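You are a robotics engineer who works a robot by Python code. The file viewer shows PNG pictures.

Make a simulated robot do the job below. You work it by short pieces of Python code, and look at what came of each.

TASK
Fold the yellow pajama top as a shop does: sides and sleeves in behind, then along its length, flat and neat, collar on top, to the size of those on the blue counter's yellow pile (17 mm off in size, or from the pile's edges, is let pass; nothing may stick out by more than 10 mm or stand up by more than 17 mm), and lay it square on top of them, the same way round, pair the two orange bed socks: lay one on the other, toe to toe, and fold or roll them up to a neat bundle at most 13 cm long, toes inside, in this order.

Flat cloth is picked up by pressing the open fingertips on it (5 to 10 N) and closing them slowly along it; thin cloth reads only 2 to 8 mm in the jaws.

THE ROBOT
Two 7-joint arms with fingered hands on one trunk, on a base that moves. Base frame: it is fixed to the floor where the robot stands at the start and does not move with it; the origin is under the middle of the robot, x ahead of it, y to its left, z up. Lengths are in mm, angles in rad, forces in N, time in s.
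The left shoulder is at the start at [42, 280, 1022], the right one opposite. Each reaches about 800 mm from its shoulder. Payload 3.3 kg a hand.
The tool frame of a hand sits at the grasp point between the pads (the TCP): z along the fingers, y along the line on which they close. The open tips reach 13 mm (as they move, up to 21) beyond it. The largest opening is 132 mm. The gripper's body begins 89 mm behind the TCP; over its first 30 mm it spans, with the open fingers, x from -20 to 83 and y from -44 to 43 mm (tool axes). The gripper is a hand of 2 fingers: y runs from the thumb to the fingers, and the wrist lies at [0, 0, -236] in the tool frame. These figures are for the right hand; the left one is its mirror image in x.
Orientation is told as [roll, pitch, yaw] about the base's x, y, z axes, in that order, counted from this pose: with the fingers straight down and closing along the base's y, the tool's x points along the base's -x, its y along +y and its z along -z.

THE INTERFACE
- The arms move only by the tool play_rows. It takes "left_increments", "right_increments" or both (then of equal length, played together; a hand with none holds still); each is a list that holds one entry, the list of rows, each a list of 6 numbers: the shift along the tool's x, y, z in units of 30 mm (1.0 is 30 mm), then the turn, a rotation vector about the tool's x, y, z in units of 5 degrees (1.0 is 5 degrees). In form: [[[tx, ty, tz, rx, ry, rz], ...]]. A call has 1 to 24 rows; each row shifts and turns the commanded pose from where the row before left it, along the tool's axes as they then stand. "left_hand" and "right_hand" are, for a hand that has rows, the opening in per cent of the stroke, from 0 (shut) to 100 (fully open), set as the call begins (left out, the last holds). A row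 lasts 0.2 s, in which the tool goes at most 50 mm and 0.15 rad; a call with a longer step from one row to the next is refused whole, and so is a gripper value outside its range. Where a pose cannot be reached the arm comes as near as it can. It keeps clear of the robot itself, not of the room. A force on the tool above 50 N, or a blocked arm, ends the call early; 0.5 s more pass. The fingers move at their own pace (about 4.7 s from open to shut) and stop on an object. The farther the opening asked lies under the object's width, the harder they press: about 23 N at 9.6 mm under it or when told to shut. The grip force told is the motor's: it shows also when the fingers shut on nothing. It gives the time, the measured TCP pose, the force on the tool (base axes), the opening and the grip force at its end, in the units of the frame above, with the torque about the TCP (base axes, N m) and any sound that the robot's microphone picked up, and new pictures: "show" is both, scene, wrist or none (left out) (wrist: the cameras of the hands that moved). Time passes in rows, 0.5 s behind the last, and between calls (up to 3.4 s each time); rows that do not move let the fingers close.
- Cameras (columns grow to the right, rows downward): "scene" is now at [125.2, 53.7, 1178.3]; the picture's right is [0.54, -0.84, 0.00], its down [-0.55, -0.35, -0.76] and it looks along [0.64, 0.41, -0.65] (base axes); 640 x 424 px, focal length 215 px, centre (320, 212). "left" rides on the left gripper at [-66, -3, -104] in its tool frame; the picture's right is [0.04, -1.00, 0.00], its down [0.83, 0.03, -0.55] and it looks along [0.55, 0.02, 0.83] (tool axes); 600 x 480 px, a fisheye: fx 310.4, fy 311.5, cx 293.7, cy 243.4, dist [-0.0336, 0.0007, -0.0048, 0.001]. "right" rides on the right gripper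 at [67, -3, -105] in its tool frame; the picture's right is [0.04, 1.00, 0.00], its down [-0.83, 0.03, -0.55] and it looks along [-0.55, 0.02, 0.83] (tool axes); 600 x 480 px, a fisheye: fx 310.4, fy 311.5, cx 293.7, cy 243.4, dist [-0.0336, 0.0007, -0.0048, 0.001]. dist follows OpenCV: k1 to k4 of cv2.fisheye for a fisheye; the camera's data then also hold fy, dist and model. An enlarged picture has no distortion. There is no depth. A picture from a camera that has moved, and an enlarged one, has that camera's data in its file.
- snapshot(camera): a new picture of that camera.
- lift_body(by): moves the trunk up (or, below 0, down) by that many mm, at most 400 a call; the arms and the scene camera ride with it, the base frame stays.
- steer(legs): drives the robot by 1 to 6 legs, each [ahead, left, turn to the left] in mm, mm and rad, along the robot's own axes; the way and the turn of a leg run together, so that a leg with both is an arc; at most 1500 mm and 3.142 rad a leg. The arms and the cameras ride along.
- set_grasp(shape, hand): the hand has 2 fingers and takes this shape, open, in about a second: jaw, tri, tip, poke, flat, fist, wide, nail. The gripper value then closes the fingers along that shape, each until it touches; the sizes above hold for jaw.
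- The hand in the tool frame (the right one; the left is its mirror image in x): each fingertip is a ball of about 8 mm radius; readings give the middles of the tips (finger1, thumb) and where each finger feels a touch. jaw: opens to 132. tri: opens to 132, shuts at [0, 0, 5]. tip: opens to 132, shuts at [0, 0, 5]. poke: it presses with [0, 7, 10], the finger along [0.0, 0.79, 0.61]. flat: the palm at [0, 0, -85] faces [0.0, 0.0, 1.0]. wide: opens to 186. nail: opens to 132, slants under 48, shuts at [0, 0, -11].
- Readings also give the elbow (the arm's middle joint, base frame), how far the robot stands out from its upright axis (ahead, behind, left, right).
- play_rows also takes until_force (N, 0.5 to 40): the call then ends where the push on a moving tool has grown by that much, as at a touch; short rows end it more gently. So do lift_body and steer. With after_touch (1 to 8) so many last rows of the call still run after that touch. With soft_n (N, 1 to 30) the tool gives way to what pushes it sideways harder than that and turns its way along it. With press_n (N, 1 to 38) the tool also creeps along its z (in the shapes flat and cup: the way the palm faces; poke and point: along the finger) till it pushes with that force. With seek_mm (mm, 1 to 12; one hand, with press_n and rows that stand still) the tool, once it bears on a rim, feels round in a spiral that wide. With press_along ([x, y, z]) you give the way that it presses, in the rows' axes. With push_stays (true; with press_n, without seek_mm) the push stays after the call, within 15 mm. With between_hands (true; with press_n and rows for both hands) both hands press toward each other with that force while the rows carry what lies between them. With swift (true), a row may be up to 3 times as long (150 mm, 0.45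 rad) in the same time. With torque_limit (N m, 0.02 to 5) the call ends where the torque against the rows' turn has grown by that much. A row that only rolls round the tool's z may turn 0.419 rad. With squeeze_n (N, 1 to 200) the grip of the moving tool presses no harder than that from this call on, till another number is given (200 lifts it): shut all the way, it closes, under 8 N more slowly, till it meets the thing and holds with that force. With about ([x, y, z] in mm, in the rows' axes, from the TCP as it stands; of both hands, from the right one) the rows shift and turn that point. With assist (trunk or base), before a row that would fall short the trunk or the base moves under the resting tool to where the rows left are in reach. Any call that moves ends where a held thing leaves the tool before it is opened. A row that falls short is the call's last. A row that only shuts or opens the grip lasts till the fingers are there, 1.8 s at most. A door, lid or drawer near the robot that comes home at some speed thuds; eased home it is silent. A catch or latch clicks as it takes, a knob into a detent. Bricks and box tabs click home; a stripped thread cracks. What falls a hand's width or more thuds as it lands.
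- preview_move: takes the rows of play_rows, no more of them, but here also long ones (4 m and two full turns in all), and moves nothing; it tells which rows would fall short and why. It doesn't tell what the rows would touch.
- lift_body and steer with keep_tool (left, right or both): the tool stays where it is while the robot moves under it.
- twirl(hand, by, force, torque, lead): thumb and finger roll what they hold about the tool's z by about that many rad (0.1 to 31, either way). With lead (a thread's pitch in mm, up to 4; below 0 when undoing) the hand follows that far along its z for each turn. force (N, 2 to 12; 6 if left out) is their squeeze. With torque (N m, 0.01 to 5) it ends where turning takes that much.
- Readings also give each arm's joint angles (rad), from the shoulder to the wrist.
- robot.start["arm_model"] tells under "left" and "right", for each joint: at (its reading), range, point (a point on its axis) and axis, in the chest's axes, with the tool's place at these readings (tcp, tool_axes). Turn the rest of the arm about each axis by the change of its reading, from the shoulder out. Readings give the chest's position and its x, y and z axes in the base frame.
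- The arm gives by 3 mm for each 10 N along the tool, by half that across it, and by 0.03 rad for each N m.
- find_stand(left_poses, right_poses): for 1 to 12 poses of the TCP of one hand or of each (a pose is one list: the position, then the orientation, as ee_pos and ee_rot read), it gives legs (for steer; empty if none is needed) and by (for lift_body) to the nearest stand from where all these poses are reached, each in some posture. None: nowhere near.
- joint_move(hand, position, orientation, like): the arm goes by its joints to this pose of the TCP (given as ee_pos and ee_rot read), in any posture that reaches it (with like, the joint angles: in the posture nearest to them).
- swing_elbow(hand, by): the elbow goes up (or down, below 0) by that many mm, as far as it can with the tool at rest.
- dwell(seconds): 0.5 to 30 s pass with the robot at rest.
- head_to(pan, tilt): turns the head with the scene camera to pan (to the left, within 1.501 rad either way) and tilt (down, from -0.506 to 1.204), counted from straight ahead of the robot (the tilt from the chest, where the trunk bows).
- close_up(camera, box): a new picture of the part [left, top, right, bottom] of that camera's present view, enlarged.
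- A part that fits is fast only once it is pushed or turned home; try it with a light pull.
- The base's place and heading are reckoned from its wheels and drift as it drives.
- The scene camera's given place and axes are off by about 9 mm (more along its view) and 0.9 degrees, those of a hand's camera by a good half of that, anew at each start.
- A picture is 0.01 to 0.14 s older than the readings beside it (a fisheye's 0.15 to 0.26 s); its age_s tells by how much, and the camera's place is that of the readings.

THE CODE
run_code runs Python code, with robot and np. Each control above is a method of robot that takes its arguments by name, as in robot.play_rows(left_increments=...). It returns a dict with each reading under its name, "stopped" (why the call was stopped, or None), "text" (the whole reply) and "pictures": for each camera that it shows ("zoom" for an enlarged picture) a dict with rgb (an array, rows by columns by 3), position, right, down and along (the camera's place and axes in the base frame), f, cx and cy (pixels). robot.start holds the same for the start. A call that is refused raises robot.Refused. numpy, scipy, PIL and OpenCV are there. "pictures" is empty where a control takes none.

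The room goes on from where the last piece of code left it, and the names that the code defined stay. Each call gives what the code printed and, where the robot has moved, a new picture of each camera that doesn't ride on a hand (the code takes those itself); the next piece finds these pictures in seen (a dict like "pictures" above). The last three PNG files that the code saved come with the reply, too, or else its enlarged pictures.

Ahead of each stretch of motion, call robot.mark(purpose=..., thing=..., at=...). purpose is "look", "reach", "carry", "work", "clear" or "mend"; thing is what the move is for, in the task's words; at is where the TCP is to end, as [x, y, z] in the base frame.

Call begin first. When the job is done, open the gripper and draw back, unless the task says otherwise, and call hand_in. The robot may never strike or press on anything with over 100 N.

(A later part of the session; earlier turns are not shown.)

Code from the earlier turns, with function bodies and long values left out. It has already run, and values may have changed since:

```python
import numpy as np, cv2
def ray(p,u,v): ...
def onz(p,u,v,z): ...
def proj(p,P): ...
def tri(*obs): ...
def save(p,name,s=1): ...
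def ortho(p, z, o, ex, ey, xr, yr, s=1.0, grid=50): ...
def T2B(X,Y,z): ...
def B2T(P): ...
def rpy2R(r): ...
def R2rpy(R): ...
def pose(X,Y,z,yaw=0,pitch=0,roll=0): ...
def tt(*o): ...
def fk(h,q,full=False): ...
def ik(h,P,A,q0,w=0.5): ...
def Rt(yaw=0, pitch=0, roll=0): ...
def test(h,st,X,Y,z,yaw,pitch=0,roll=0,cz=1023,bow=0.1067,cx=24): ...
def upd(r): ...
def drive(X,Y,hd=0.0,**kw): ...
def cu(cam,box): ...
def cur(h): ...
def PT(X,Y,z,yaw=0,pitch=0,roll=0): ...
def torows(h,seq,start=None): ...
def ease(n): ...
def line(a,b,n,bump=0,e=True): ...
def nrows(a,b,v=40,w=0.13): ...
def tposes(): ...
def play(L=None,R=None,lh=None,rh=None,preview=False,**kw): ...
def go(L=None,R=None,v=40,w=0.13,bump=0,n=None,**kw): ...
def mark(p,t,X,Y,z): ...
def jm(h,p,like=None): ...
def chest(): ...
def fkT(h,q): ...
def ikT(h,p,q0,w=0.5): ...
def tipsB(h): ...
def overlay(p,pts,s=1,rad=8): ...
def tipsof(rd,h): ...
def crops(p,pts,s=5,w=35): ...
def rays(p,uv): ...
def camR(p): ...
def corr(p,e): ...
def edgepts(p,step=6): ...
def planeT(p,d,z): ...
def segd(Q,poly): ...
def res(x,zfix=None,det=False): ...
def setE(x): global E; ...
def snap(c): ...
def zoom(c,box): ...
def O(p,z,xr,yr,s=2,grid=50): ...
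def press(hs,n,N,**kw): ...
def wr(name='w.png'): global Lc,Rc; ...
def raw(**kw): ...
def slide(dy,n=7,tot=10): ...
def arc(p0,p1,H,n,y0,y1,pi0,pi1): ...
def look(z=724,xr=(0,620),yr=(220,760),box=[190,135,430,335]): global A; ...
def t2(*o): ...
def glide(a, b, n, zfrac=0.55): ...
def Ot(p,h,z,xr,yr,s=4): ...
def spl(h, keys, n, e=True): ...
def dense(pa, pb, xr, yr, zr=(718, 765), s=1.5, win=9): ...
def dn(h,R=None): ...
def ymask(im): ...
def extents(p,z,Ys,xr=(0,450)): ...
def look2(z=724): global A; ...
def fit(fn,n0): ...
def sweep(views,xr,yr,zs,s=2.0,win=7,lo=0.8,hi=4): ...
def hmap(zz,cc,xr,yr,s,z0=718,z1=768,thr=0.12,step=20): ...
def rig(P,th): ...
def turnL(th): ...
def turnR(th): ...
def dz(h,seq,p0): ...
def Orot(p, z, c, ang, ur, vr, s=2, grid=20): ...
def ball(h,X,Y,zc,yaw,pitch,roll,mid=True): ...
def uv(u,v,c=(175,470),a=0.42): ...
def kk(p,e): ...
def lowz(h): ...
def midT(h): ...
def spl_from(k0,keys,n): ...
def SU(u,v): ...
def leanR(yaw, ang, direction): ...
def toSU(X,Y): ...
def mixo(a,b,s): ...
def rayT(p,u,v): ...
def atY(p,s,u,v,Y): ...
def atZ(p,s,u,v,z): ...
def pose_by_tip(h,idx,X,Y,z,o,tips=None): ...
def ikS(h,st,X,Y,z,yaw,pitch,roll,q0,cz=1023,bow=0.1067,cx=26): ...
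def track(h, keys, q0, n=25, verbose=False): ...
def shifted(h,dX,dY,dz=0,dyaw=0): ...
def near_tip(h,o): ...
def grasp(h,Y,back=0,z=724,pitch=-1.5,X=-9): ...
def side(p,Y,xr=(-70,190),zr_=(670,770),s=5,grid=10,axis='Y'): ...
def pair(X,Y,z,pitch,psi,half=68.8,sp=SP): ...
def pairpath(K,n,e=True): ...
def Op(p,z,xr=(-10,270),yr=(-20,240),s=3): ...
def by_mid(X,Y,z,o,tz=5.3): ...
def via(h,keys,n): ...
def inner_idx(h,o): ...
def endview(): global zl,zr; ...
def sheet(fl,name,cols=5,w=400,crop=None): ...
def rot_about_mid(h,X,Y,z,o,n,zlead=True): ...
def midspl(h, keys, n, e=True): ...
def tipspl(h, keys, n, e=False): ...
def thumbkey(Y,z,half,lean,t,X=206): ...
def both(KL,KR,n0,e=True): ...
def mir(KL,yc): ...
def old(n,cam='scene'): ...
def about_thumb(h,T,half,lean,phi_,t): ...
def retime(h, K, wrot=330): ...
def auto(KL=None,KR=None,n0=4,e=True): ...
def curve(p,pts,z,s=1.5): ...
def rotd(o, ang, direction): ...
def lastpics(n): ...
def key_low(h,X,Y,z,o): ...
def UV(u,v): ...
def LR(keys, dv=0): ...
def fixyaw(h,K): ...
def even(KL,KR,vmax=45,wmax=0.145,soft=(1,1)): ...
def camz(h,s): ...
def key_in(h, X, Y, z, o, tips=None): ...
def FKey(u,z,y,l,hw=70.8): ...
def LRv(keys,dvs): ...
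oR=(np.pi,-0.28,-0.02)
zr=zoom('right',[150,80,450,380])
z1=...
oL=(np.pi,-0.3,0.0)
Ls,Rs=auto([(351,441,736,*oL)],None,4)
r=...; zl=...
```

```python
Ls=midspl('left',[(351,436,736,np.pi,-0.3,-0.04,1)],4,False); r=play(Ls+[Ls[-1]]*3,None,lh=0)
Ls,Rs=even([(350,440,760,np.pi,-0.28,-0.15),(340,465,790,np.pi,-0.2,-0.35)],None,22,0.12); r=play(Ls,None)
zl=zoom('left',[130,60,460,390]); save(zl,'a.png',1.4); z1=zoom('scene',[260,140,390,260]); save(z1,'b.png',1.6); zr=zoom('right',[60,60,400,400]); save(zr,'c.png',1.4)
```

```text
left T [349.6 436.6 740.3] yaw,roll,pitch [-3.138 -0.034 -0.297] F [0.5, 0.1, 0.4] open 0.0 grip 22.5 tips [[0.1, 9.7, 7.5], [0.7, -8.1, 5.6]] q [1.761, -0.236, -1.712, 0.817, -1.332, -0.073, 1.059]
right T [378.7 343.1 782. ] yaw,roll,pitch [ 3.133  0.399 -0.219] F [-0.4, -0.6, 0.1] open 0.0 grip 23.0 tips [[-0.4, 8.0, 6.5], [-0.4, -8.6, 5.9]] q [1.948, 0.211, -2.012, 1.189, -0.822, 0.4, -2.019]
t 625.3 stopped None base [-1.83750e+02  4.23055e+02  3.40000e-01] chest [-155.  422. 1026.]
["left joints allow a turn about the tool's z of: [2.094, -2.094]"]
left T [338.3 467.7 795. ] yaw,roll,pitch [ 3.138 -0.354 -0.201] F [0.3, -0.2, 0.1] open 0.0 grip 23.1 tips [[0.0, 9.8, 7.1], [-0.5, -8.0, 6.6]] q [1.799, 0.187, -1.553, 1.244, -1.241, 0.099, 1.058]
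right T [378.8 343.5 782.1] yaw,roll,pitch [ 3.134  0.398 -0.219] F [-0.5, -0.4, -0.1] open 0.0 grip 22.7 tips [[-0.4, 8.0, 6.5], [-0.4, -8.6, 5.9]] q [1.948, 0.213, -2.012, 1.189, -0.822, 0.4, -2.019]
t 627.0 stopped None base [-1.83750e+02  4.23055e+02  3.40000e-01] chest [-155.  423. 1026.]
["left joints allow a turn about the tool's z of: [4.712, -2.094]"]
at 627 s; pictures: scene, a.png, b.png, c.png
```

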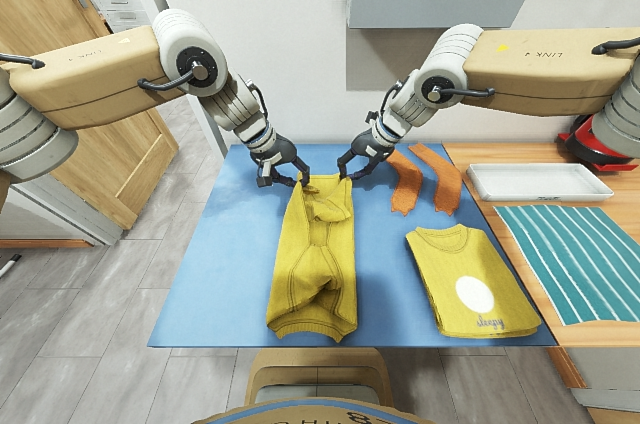

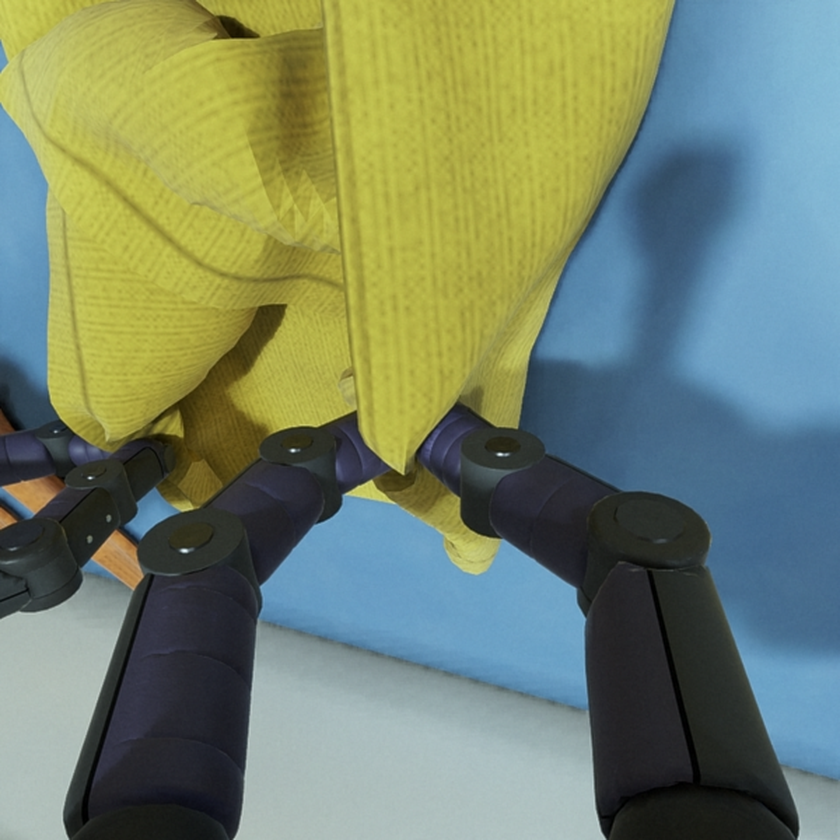

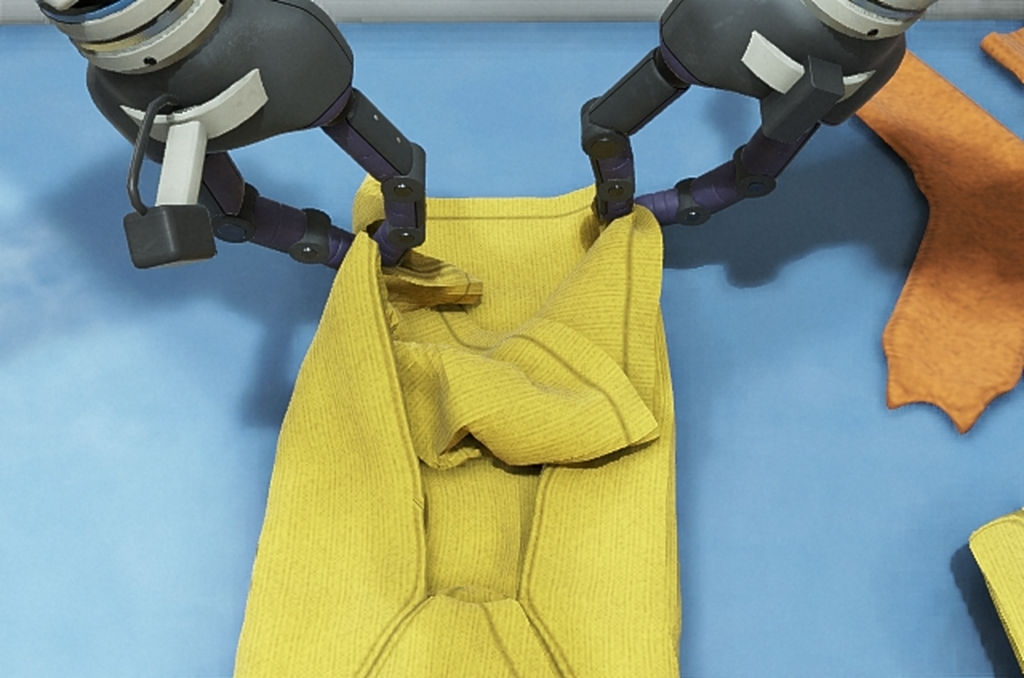

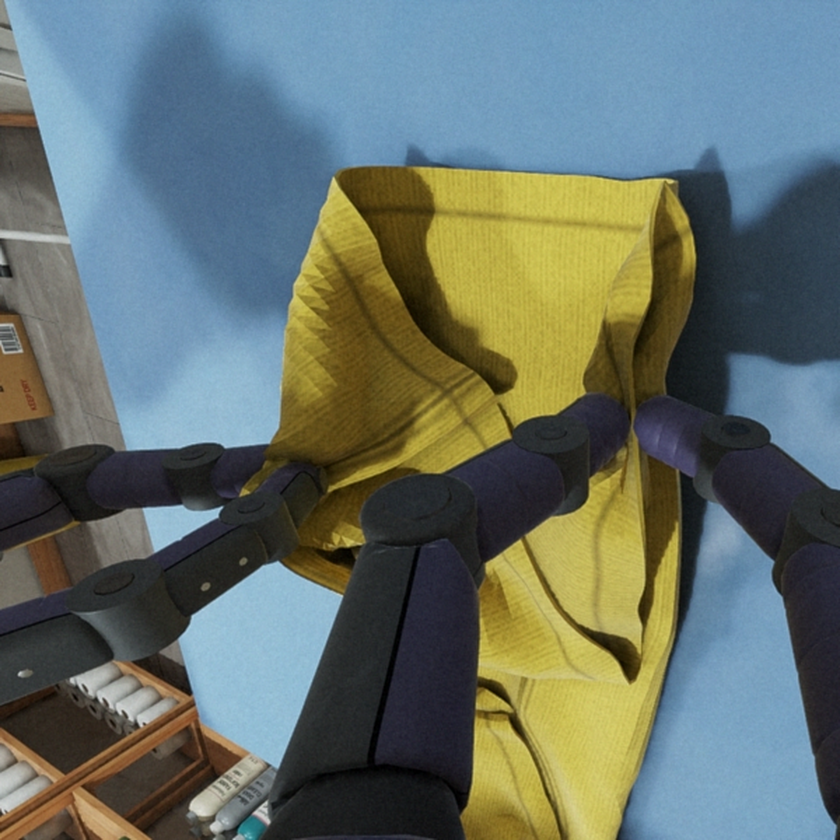

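```python
mark('mend','hem of the pajama top',375,285,785)
Ls,Rs=even([(328,520,785,np.pi+0.2,-0.15,-0.45)],[(376,288,785,np.pi-0.2,-0.18,0.55)],18,0.1); r=play(Ls,Rs)
z1=zoom('scene',[230,140,410,350]); save(z1,'b.png',1.7); zr=zoom('right',[40,60,400,420]); save(zr,'c.png',1.4)
```

```text
left T [328.4 522.3 789.8] yaw,roll,pitch [-2.942 -0.451 -0.15 ] F [0.0, -0.2, 0.0] open 0.0 grip 23.5 tips [[0.0, 9.8, 7.1], [-0.5, -8.0, 6.6]] q [1.787, 0.424, -1.569, 1.398, -1.169, 0.213, 1.21]
right T [375.6 285.6 789.3] yaw,roll,pitch [ 2.945  0.554 -0.184] F [-0.6, -0.1, 0.1] open 0.0 grip 22.8 tips [[-0.4, 8.0, 6.5], [-0.4, -8.6, 5.9]] q [1.929, 0.45, -1.983, 1.241, -0.764, 0.531, -1.972]
t 629.5 stopped None base [-1.83750e+02  4.23055e+02  3.40000e-01] chest [-155.  423. 1022.]
["left joints allow a turn about the tool's z of: [4.712, -1.92]", "right joints allow a turn about the tool's z of: [5.411, -1.396]"]
at 630 s; pictures: scene, b.png, c.png
```

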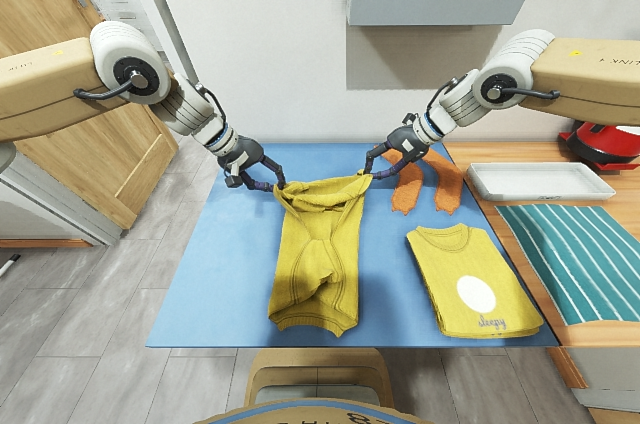

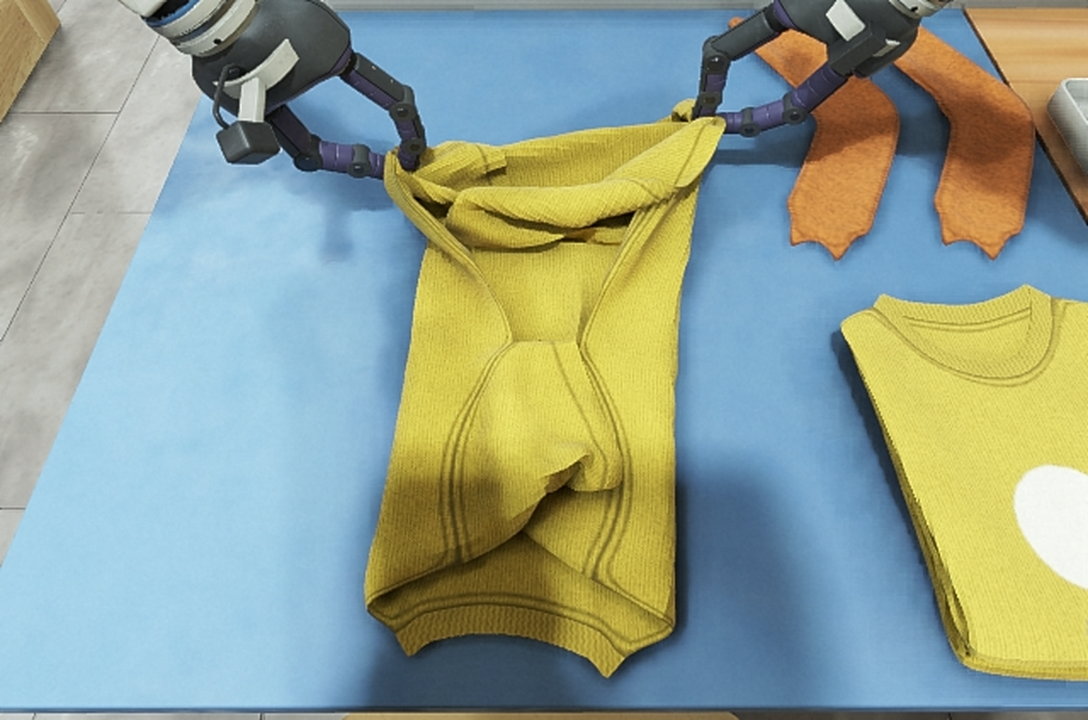

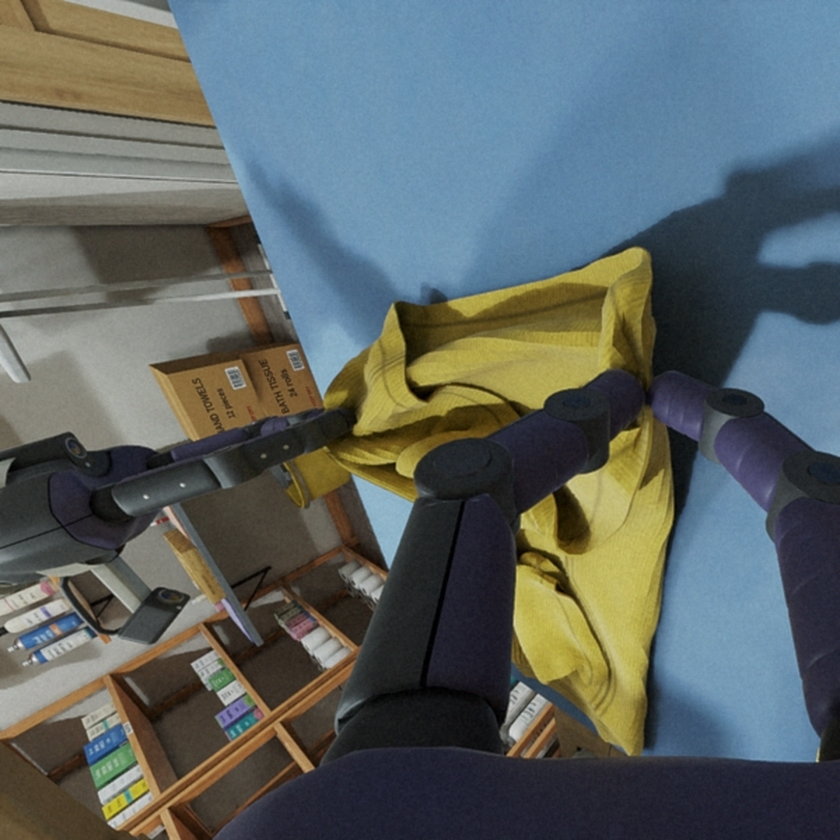

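```python
z1=zoom('scene',[265,160,385,250]); save(z1,'b.png',1.9); zr=zoom('right',[160,150,350,330]); save(zr,'c.png',1.5); zl=zoom('left',[60,40,380,340]); save(zl,'a.png',1.5)
```

```text
at 630 s; pictures: b.png, c.png, a.png
```

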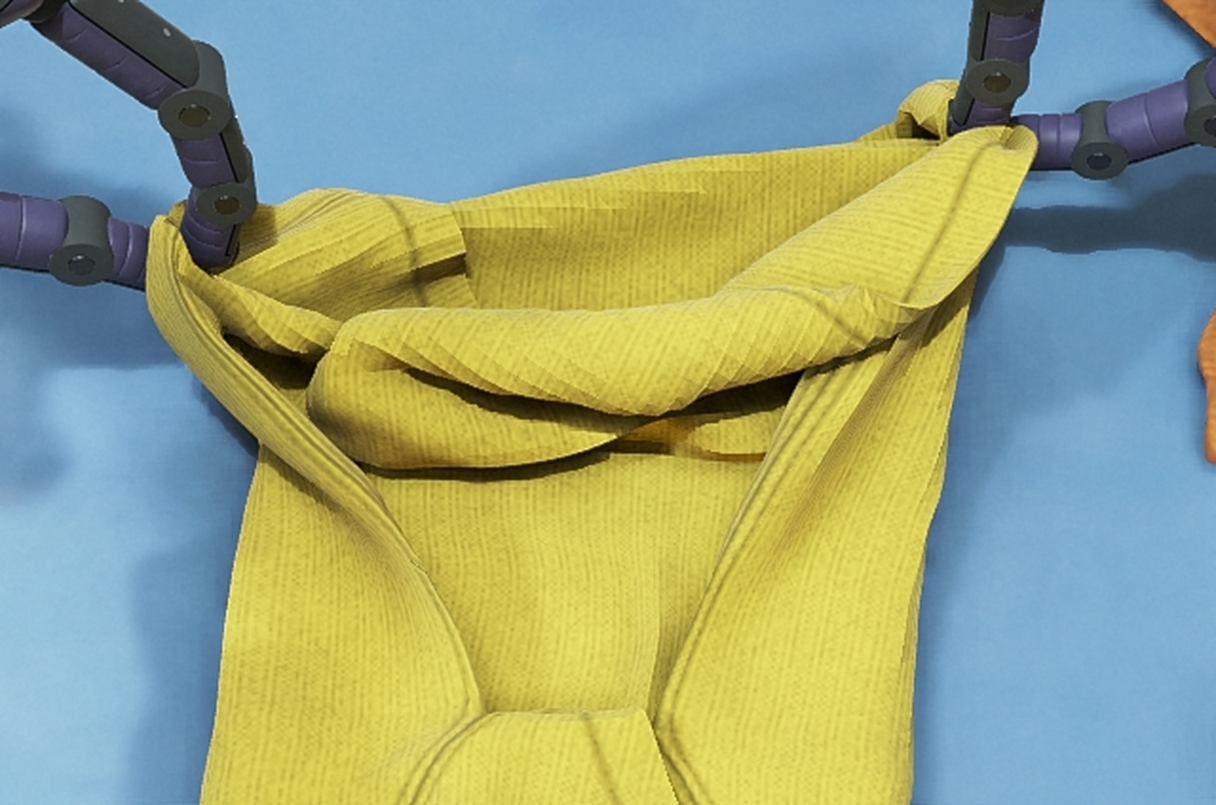

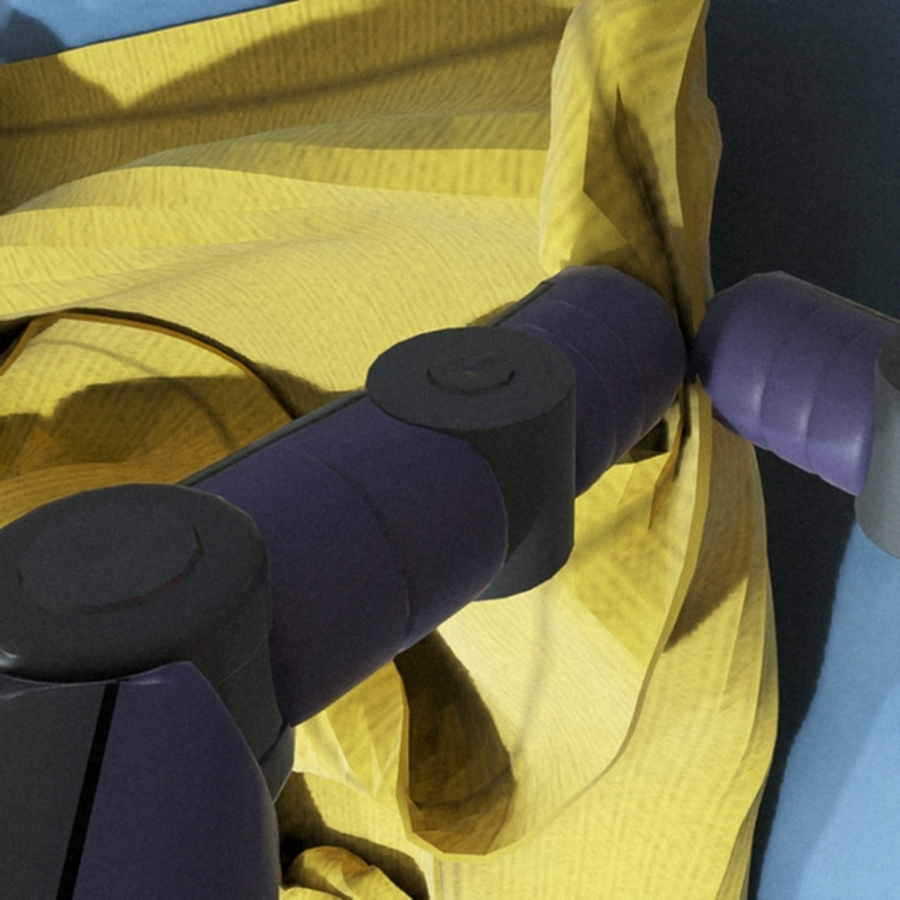

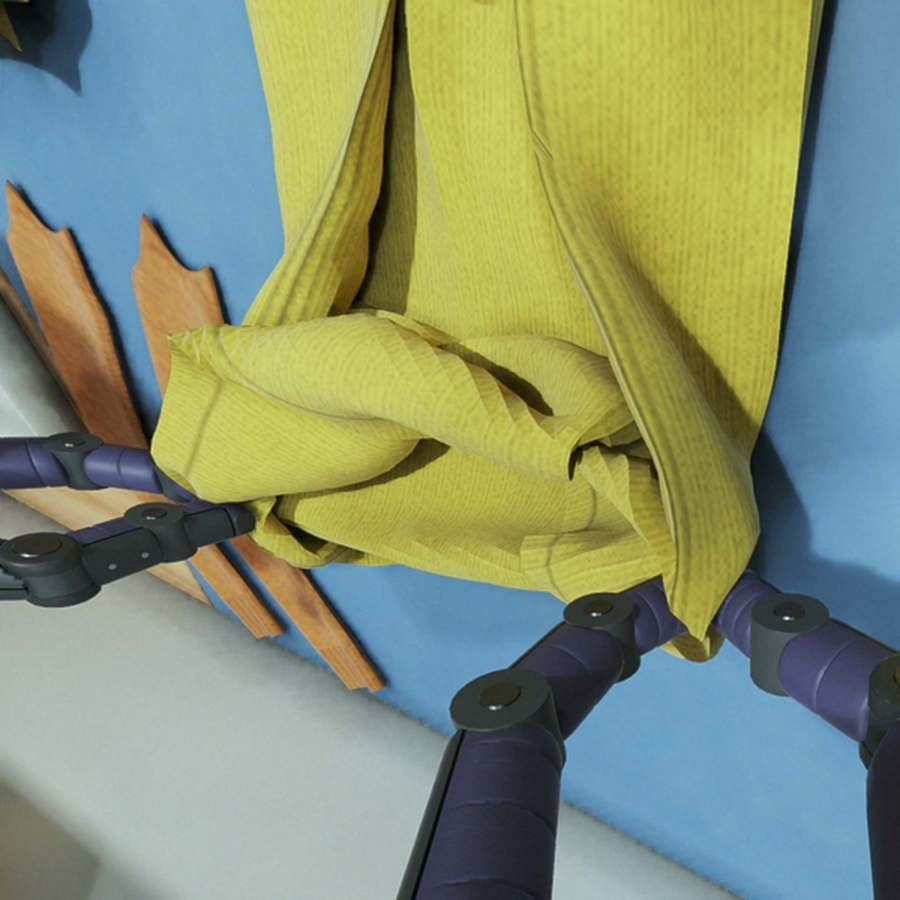

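```python
Ls,Rs=even([(340,521,742,np.pi+0.2,-0.2,-0.45)],[(388,289,737,np.pi-0.2,-0.25,0.5)],16,0.1); r=play(Ls,Rs)
r=play(None,[cur('right')]*4,rh=20)
Ls,Rs=even(None,[(388,282,755,np.pi-0.2,-0.25,0.5),(385,275,795,np.pi-0.2,-0.25,0.45)],25,0.1); r=play(None,Rs)
z1=zoom('scene',[265,160,385,250]); save(z1,'b.png',1.9); zr=zoom('right',[100,80,420,400]); save(zr,'c.png',1.5)
```

```text
left T [339.3 522.9 745.9] yaw,roll,pitch [-2.945 -0.449 -0.196] F [0.1, -0.3, 0.6] open 0.0 grip 23.4 tips [[0.0, 9.8, 7.1], [-0.5, -8.0, 6.6]] q [1.691, 0.428, -1.599, 1.389, -1.072, 0.117, 1.145]
right T [386.8 286.4 741.1] yaw,roll,pitch [ 2.938  0.5   -0.251] F [-1.0, -0.2, 0.8] open 0.0 grip 23.1 tips [[-0.4, 8.0, 6.5], [-0.4, -8.6, 5.9]] q [1.84, 0.424, -2.009, 1.243, -0.693, 0.384, -1.995]
t 631.0 stopped None base [-1.83750e+02  4.23055e+02  3.40000e-01] chest [-155.  423. 1022.]
["left joints allow a turn about the tool's z of: [4.538, -2.094]", "right joints allow a turn about the tool's z of: [5.585, -1.396]"]
left T [339.4 522.9 746.2] yaw,roll,pitch [-2.945 -0.449 -0.196] F [0.2, -0.3, 0.6] open 0.0 grip 22.5 tips [[0.0, 9.8, 7.1], [-0.5, -8.0, 6.6]] q [1.691, 0.428, -1.599, 1.388, -1.072, 0.119, 1.145]
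right T [387.1 286.4 741.8] yaw,roll,pitch [ 2.938  0.5   -0.251] F [-0.9, 0.2, 2.4] open 27.3 grip 0.0 tips [[0.8, 19.0, 5.7], [-0.2, -22.6, 5.3]] q [1.84, 0.426, -2.007, 1.243, -0.693, 0.384, -1.995]
t 632.9 stopped None base [-1.83750e+02  4.23055e+02  3.40000e-01] chest [-155.  423. 1022.]
["right joints allow a turn about the tool's z of: [5.585, -1.396]"]
left T [339.4 522.8 746.1] yaw,roll,pitch [-2.945 -0.449 -0.196] F [0.0, -0.3, 0.4] open 0.0 grip 22.9 tips [[0.0, 9.8, 7.1], [-0.5, -8.0, 6.6]] q [1.691, 0.428, -1.599, 1.389, -1.072, 0.119, 1.145]
right T [384.1 272.2 798.7] yaw,roll,pitch [ 2.941  0.447 -0.252] F [-0.6, -0.1, 0.1] open 26.4 grip 0.2 tips [[0.5, 20.9, 4.9], [-0.2, -22.6, 5.3]] q [1.988, 0.44, -2.002, 1.292, -0.817, 0.429, -1.958]
t 634.3 stopped None base [-1.83750e+02  4.23055e+02  3.40000e-01] chest [-155.  423. 1021.]
["right joints allow a turn about the tool's z of: [5.411, -1.396]"]
at 634 s; pictures: scene, b.png, c.png
```

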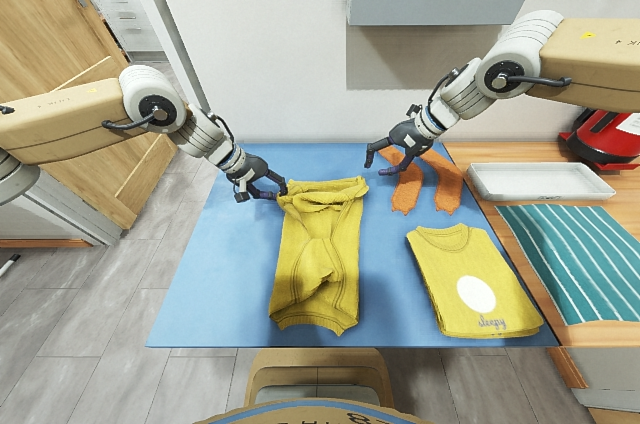

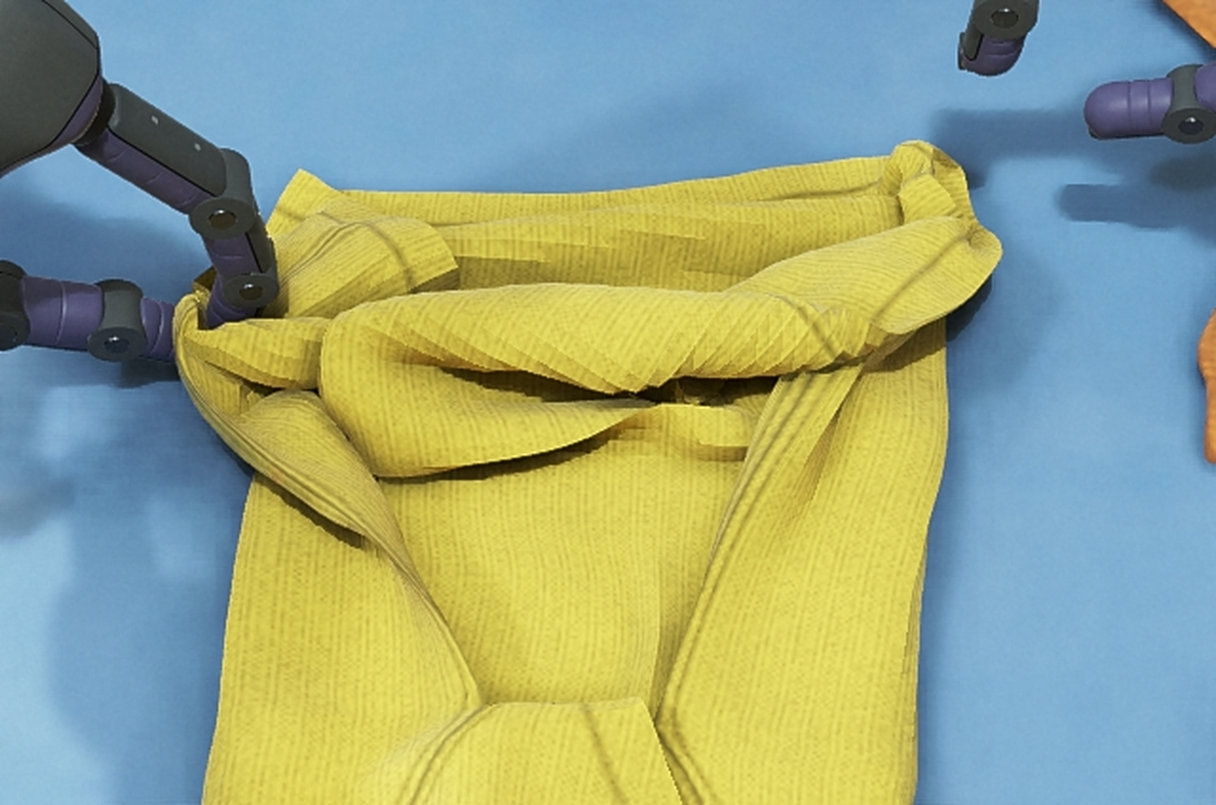

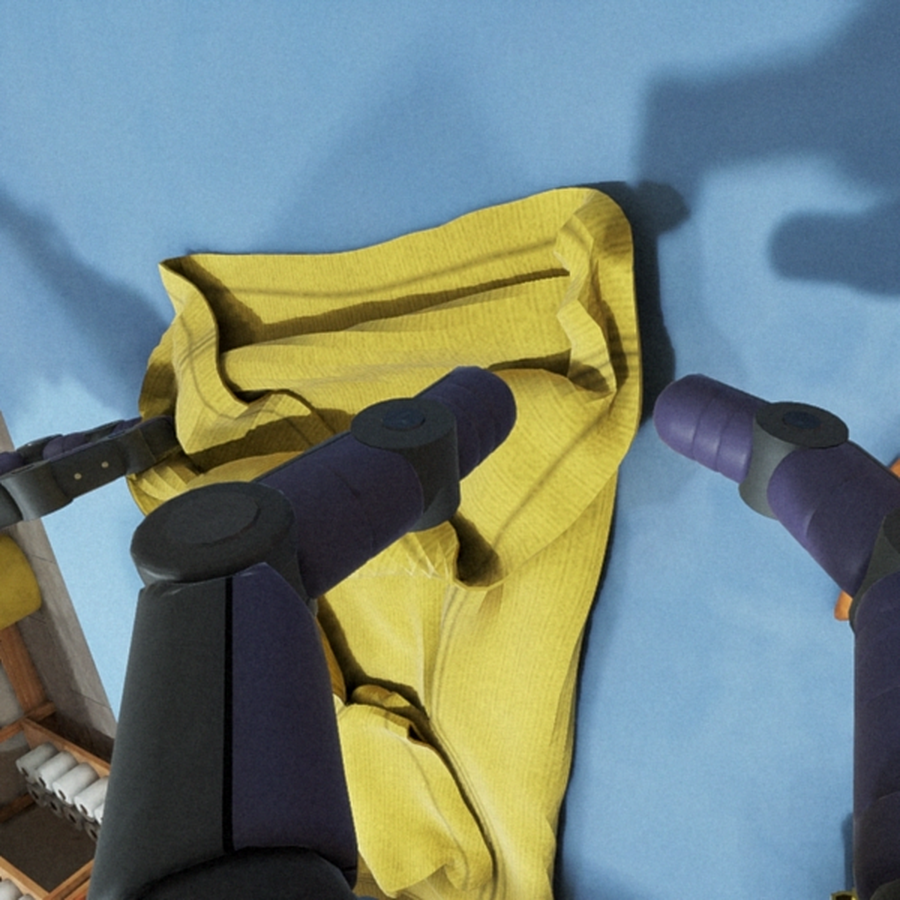

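```python
z1=zoom('scene',[335,168,380,213]); save(z1,'b.png',1.5); zr=zoom('right',[270,130,380,260]); save(zr,'c.png',1.5)
```

```text
at 634 s; pictures: b.png, c.png
```

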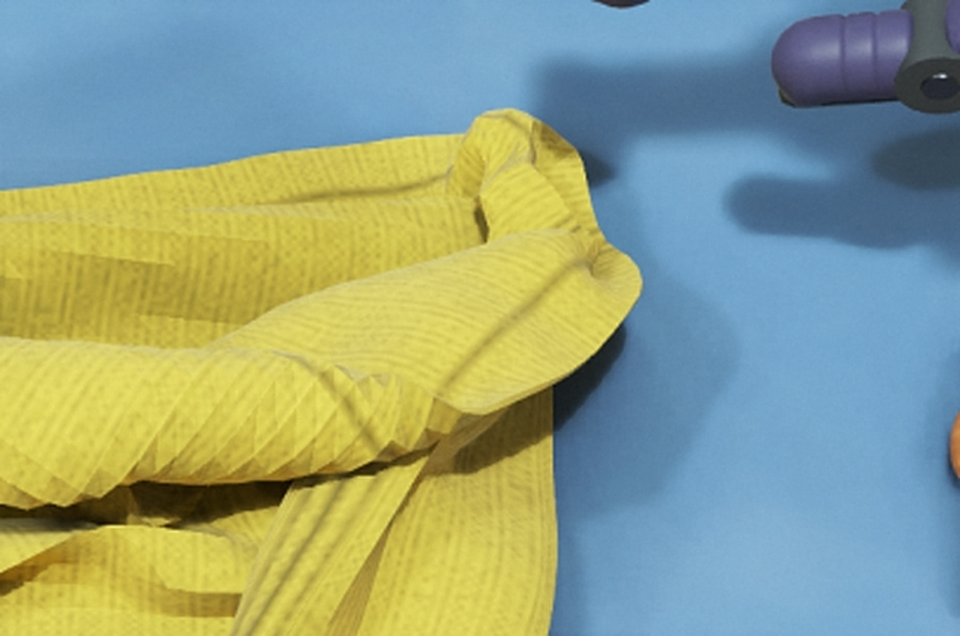

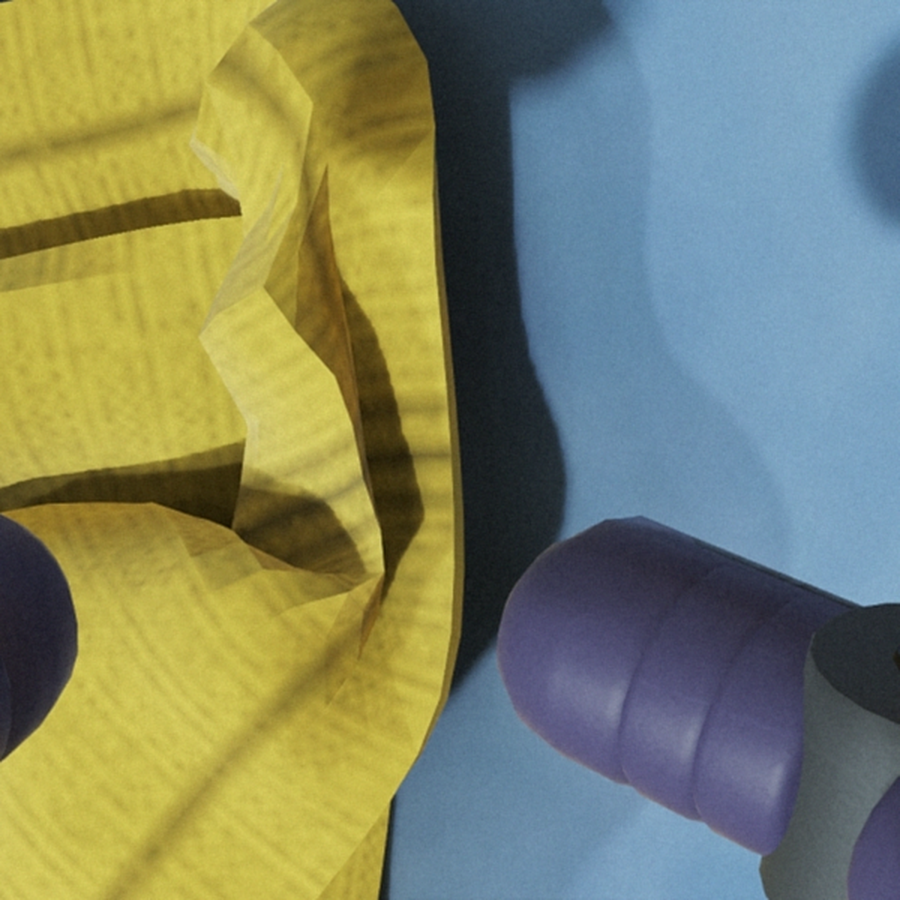

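```python
print('pleat end',t2((z1,1.5,592,268),(zr,1.5,382,578)))
print('edge corner',t2((z1,1.5,640,288),(zr,1.5,430,735)),t2((z1,1.5,630,258),(zr,1.5,462,580)))
for z in (730,735,740,745): print(z,atZ(zr,1.5,452,455,z),atZ(z1,1.5,610,243,z),atZ(z1,1.5,598,228,z))
Ssh=atZ(zr,1.5,563,480,719.5);print('shadow',Ssh)
```

```text
pleat end (array([374.1, 291.6, 741.5]), array([0.6, 0.6]))
edge corner (array([362. , 284.8, 748.2]), array([0.1, 0.1])) (array([375.1, 283.8, 742.7]), array([0., 0.]))
730 [383.7 289.5 730. ] [391.8 283.3 730. ] [396.  285.1 730. ]
735 [384.8 287.6 735. ] [386.8 284.8 735. ] [391.  286.6 735. ]
740 [385.8 285.7 740. ] [381.9 286.3 740. ] [386.  288.1 740. ]
745 [386.9 283.7 745. ] [376.9 287.8 745. ] [381.  289.6 745. ]
shadow [379.5 282.  719.5]
at 634 s; pictures: none, as the robot has not moved
```

```python
oR=(np.pi-0.05,-0.22,0.6)
K=[key_low('right',379,268,750,oR),key_low('right',379,272,732,oR),key_low('right',379,287,731.5,oR)]
Ls,Rs=auto(None,K,7); r=play(None,Rs)
print([B2T(t).round(1) for t in tipsB('right')])
zr=zoom('right',[200,130,400,330]); save(zr,'a.png',1.3); z1=zoom('scene',[335,168,380,213]); save(z1,'b.png',1.3)
```

```text
left T [339.4 522.8 746.3] yaw,roll,pitch [-2.945 -0.449 -0.196] F [-0.1, -0.3, 0.3] open 0.0 grip 23.0 tips [[0.0, 9.8, 7.1], [-0.5, -8.0, 6.6]] q [1.693, 0.428, -1.599, 1.389, -1.072, 0.117, 1.145]
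right T [375.2 302.  747.3] yaw,roll,pitch [ 3.096  0.603 -0.216] F [-0.5, -0.2, 0.5] open 26.1 grip 0.1 tips [[0.5, 20.9, 4.9], [-0.2, -22.6, 5.3]] q [1.82, 0.457, -1.993, 1.265, -0.628, 0.449, -2.129]
t 636.3 stopped None base [-1.83750e+02  4.23055e+02  3.40000e-01] chest [-155.  423. 1022.]
["right joints allow a turn about the tool's z of: [5.76, -1.222]"]
[array([378.1, 287.6, 731.7]), array([374.2, 323.6, 755.7])]
at 636 s; pictures: scene, a.png, b.png
```

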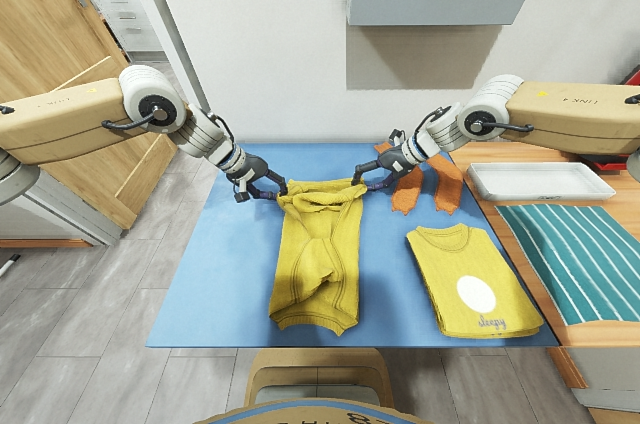

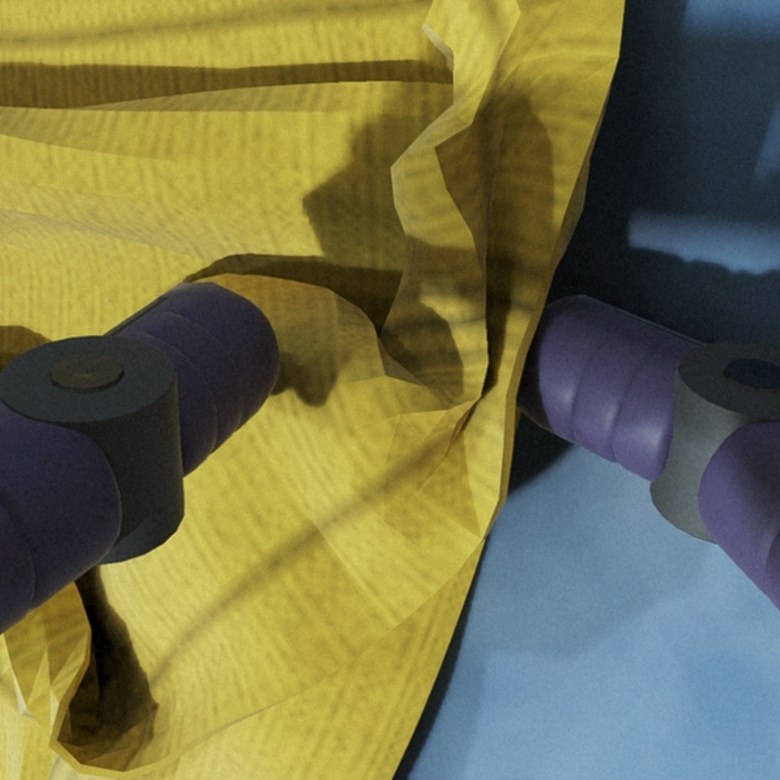

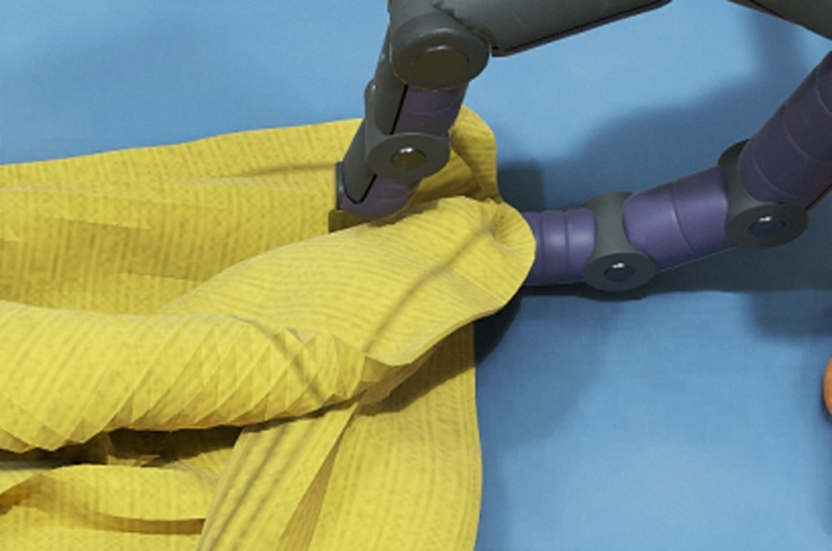

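```python
Rs=midspl('right',[(378,299,741,*oR,1)],4,False); r=play(None,Rs+[Rs[-1]]*3,rh=0)
Ls,Rs=even(None,[(385,292,760,*oR),(400,282,785,*oR)],20,0.1); r=play(None,Rs)
z1=zoom('scene',[265,150,395,250]); save(z1,'b.png',1.9); zr=zoom('right',[100,80,420,400]); save(zr,'c.png',1.5)
```

```text
left T [339.4 522.8 746.2] yaw,roll,pitch [-2.945 -0.449 -0.196] F [0.1, -0.3, 0.4] open 0.0 grip 22.9 tips [[0.0, 9.8, 7.1], [-0.5, -8.0, 6.6]] q [1.691, 0.428, -1.599, 1.389, -1.072, 0.117, 1.145]
right T [377.4 295.4 745.6] yaw,roll,pitch [ 3.087  0.602 -0.22 ] F [-0.7, -0.4, 0.2] open 0.0 grip 22.5 tips [[-0.1, 8.1, 6.8], [0.0, -9.3, 5.6]] q [1.817, 0.466, -1.997, 1.257, -0.627, 0.454, -2.138]
t 637.9 stopped None base [-1.83750e+02  4.23055e+02  3.40000e-01] chest [-155.  423. 1022.]
["right joints allow a turn about the tool's z of: [5.76, -1.222]"]
left T [339.4 522.7 746.2] yaw,roll,pitch [-2.945 -0.449 -0.196] F [0.2, -0.5, 0.4] open 0.0 grip 22.8 tips [[0.0, 9.8, 7.1], [-0.5, -8.0, 6.6]] q [1.691, 0.428, -1.599, 1.389, -1.072, 0.117, 1.145]
right T [398.8 279.3 789.4] yaw,roll,pitch [ 3.1    0.595 -0.214] F [-0.9, -0.3, 0.0] open 0.0 grip 22.2 tips [[-0.1, 8.1, 6.8], [0.0, -9.3, 5.6]] q [1.906, 0.422, -2.028, 1.114, -0.689, 0.614, -2.175]
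t 639.1 stopped None base [-1.83750e+02  4.23055e+02  3.40000e-01] chest [-155.  423. 1022.]
["right joints allow a turn about the tool's z of: [5.934, -1.222]"]
at 640 s; pictures: scene, b.png, c.png
```

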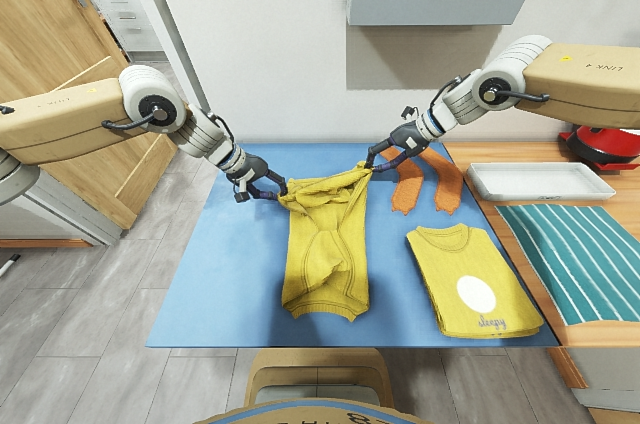

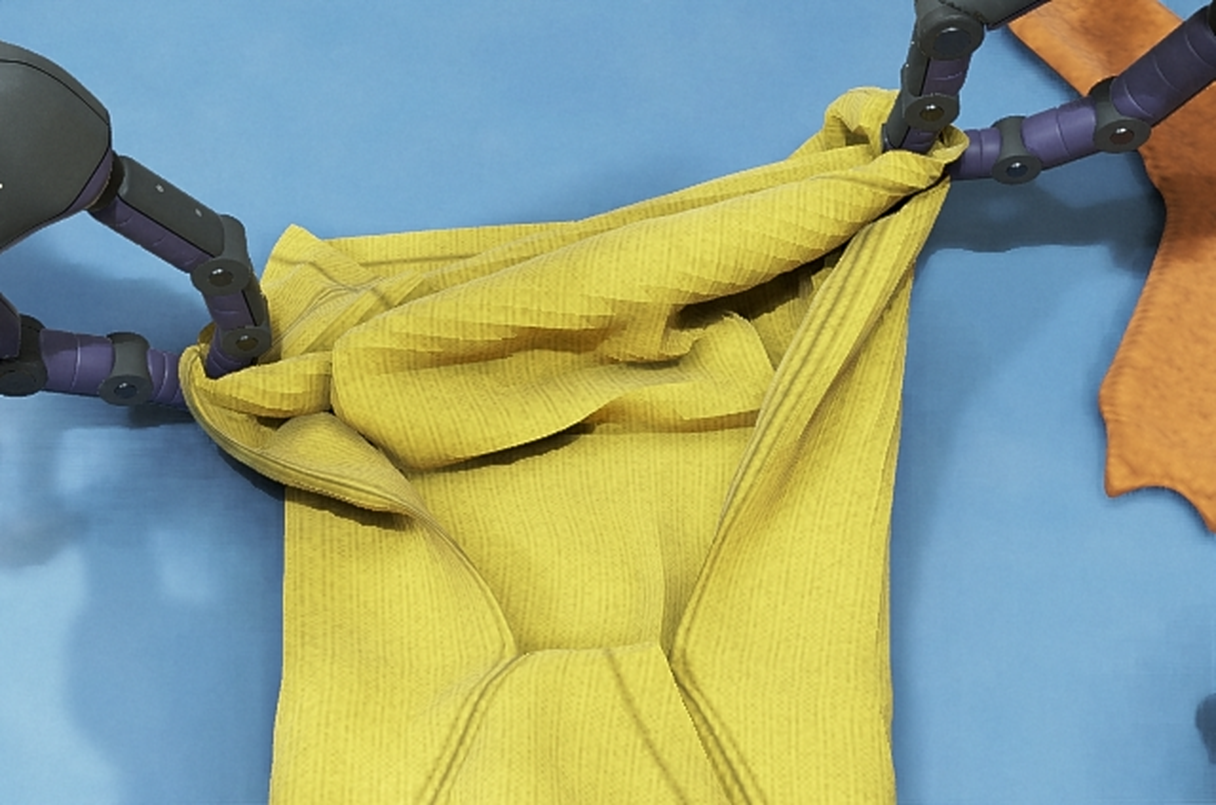

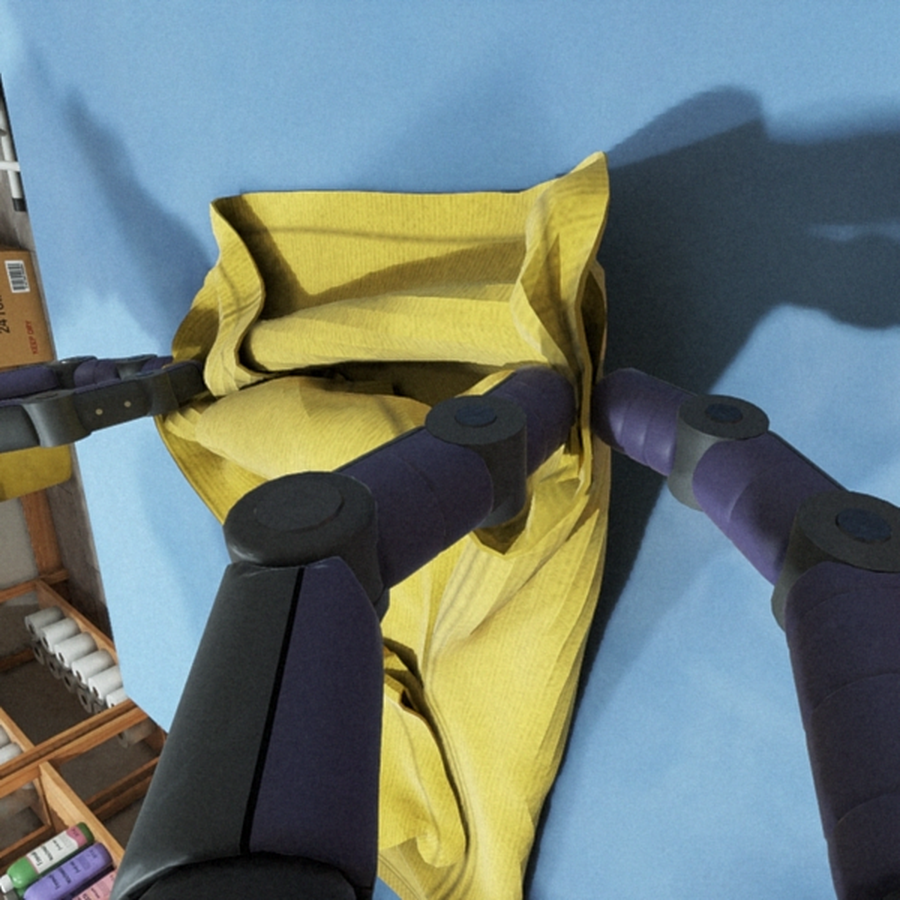

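```python
Ls,Rs=even(None,[(402,284,740,*oR)],18,0.1); r=play(None,Rs)
r=play([cur('left')]*4,[cur('right')]*4,lh=20,rh=20)
Ls,Rs=even([(338,530,765,np.pi+0.2,-0.2,-0.45),(350,520,805,np.pi+0.1,-0.25,-0.4)],[(400,276,758,*oR),(360,285,815,np.pi,-0.1,0.5)],28,0.1); r=play(Ls,Rs)
z1=zoom('scene',[265,150,395,250]); save(z1,'b.png',1.9); zl=zoom('left',[60,0,400,340]); save(zl,'a.png',1.5)
ps=zoom('scene',[230,140,410,350]);save(O(ps,733,(0,500),(260,580),2,20),'o.png')
```

```text
left T [339.4 522.8 746.2] yaw,roll,pitch [-2.945 -0.449 -0.196] F [0.2, -0.1, 0.1] open 0.0 grip 22.6 tips [[0.0, 9.8, 7.1], [-0.5, -8.0, 6.6]] q [1.691, 0.428, -1.599, 1.389, -1.072, 0.117, 1.145]
right T [400.8 281.2 745.1] yaw,roll,pitch [ 3.088  0.603 -0.228] F [-0.6, -0.4, 0.3] open 0.0 grip 22.9 tips [[-0.1, 8.1, 6.8], [0.0, -9.3, 5.6]] q [1.803, 0.419, -2.03, 1.093, -0.616, 0.559, -2.196]
t 641.5 stopped None base [-1.83750e+02  4.23055e+02  3.40000e-01] chest [-155.  423. 1022.]
["right joints allow a turn about the tool's z of: [6.283, -1.222]"]
left T [339.4 522.8 746.2] yaw,roll,pitch [-2.945 -0.449 -0.196] F [0.1, -0.1, 0.1] open 27.9 grip 0.1 tips [[-0.3, 21.6, 5.6], [0.6, -21.5, 5.2]] q [1.691, 0.429, -1.599, 1.389, -1.072, 0.117, 1.145]
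right T [400.8 281.1 745.1] yaw,roll,pitch [ 3.088  0.603 -0.228] F [-0.8, -0.5, 0.4] open 28.5 grip 0.0 tips [[-0.5, 22.1, 5.5], [0.6, -21.8, 4.1]] q [1.803, 0.419, -2.03, 1.093, -0.616, 0.559, -2.196]
t 643.0 stopped None base [-1.83750e+02  4.23055e+02  3.40000e-01] chest [-155.  423. 1022.]
["left joints allow a turn about the tool's z of: [4.538, -2.094]", "right joints allow a turn about the tool's z of: [6.283, -1.222]"]
left T [348.7 522.6 810.2] yaw,roll,pitch [-3.04  -0.397 -0.251] F [-0.1, 0.0, 0.3] open 27.9 grip 0.2 tips [[-0.3, 21.6, 5.6], [0.6, -21.5, 5.2]] q [1.841, 0.394, -1.574, 1.4, -1.182, 0.136, 1.117]
right T [359.9 282.5 819.5] yaw,roll,pitch [ 3.135  0.495 -0.104] F [-0.4, -0.3, 0.3] open 28.5 grip 0.0 tips [[-0.5, 22.1, 5.5], [0.6, -21.8, 4.1]] q [2.042, 0.4, -2.04, 1.23, -0.85, 0.644, -2.093]
t 644.5 stopped None base [-1.83750e+02  4.23055e+02  3.40000e-01] chest [-155.  423. 1021.]
["left joints allow a turn about the tool's z of: [4.538, -1.92]", "right joints allow a turn about the tool's z of: [5.411, -1.222]"]
at 644 s; pictures: scene, b.png, a.png, o.png
```

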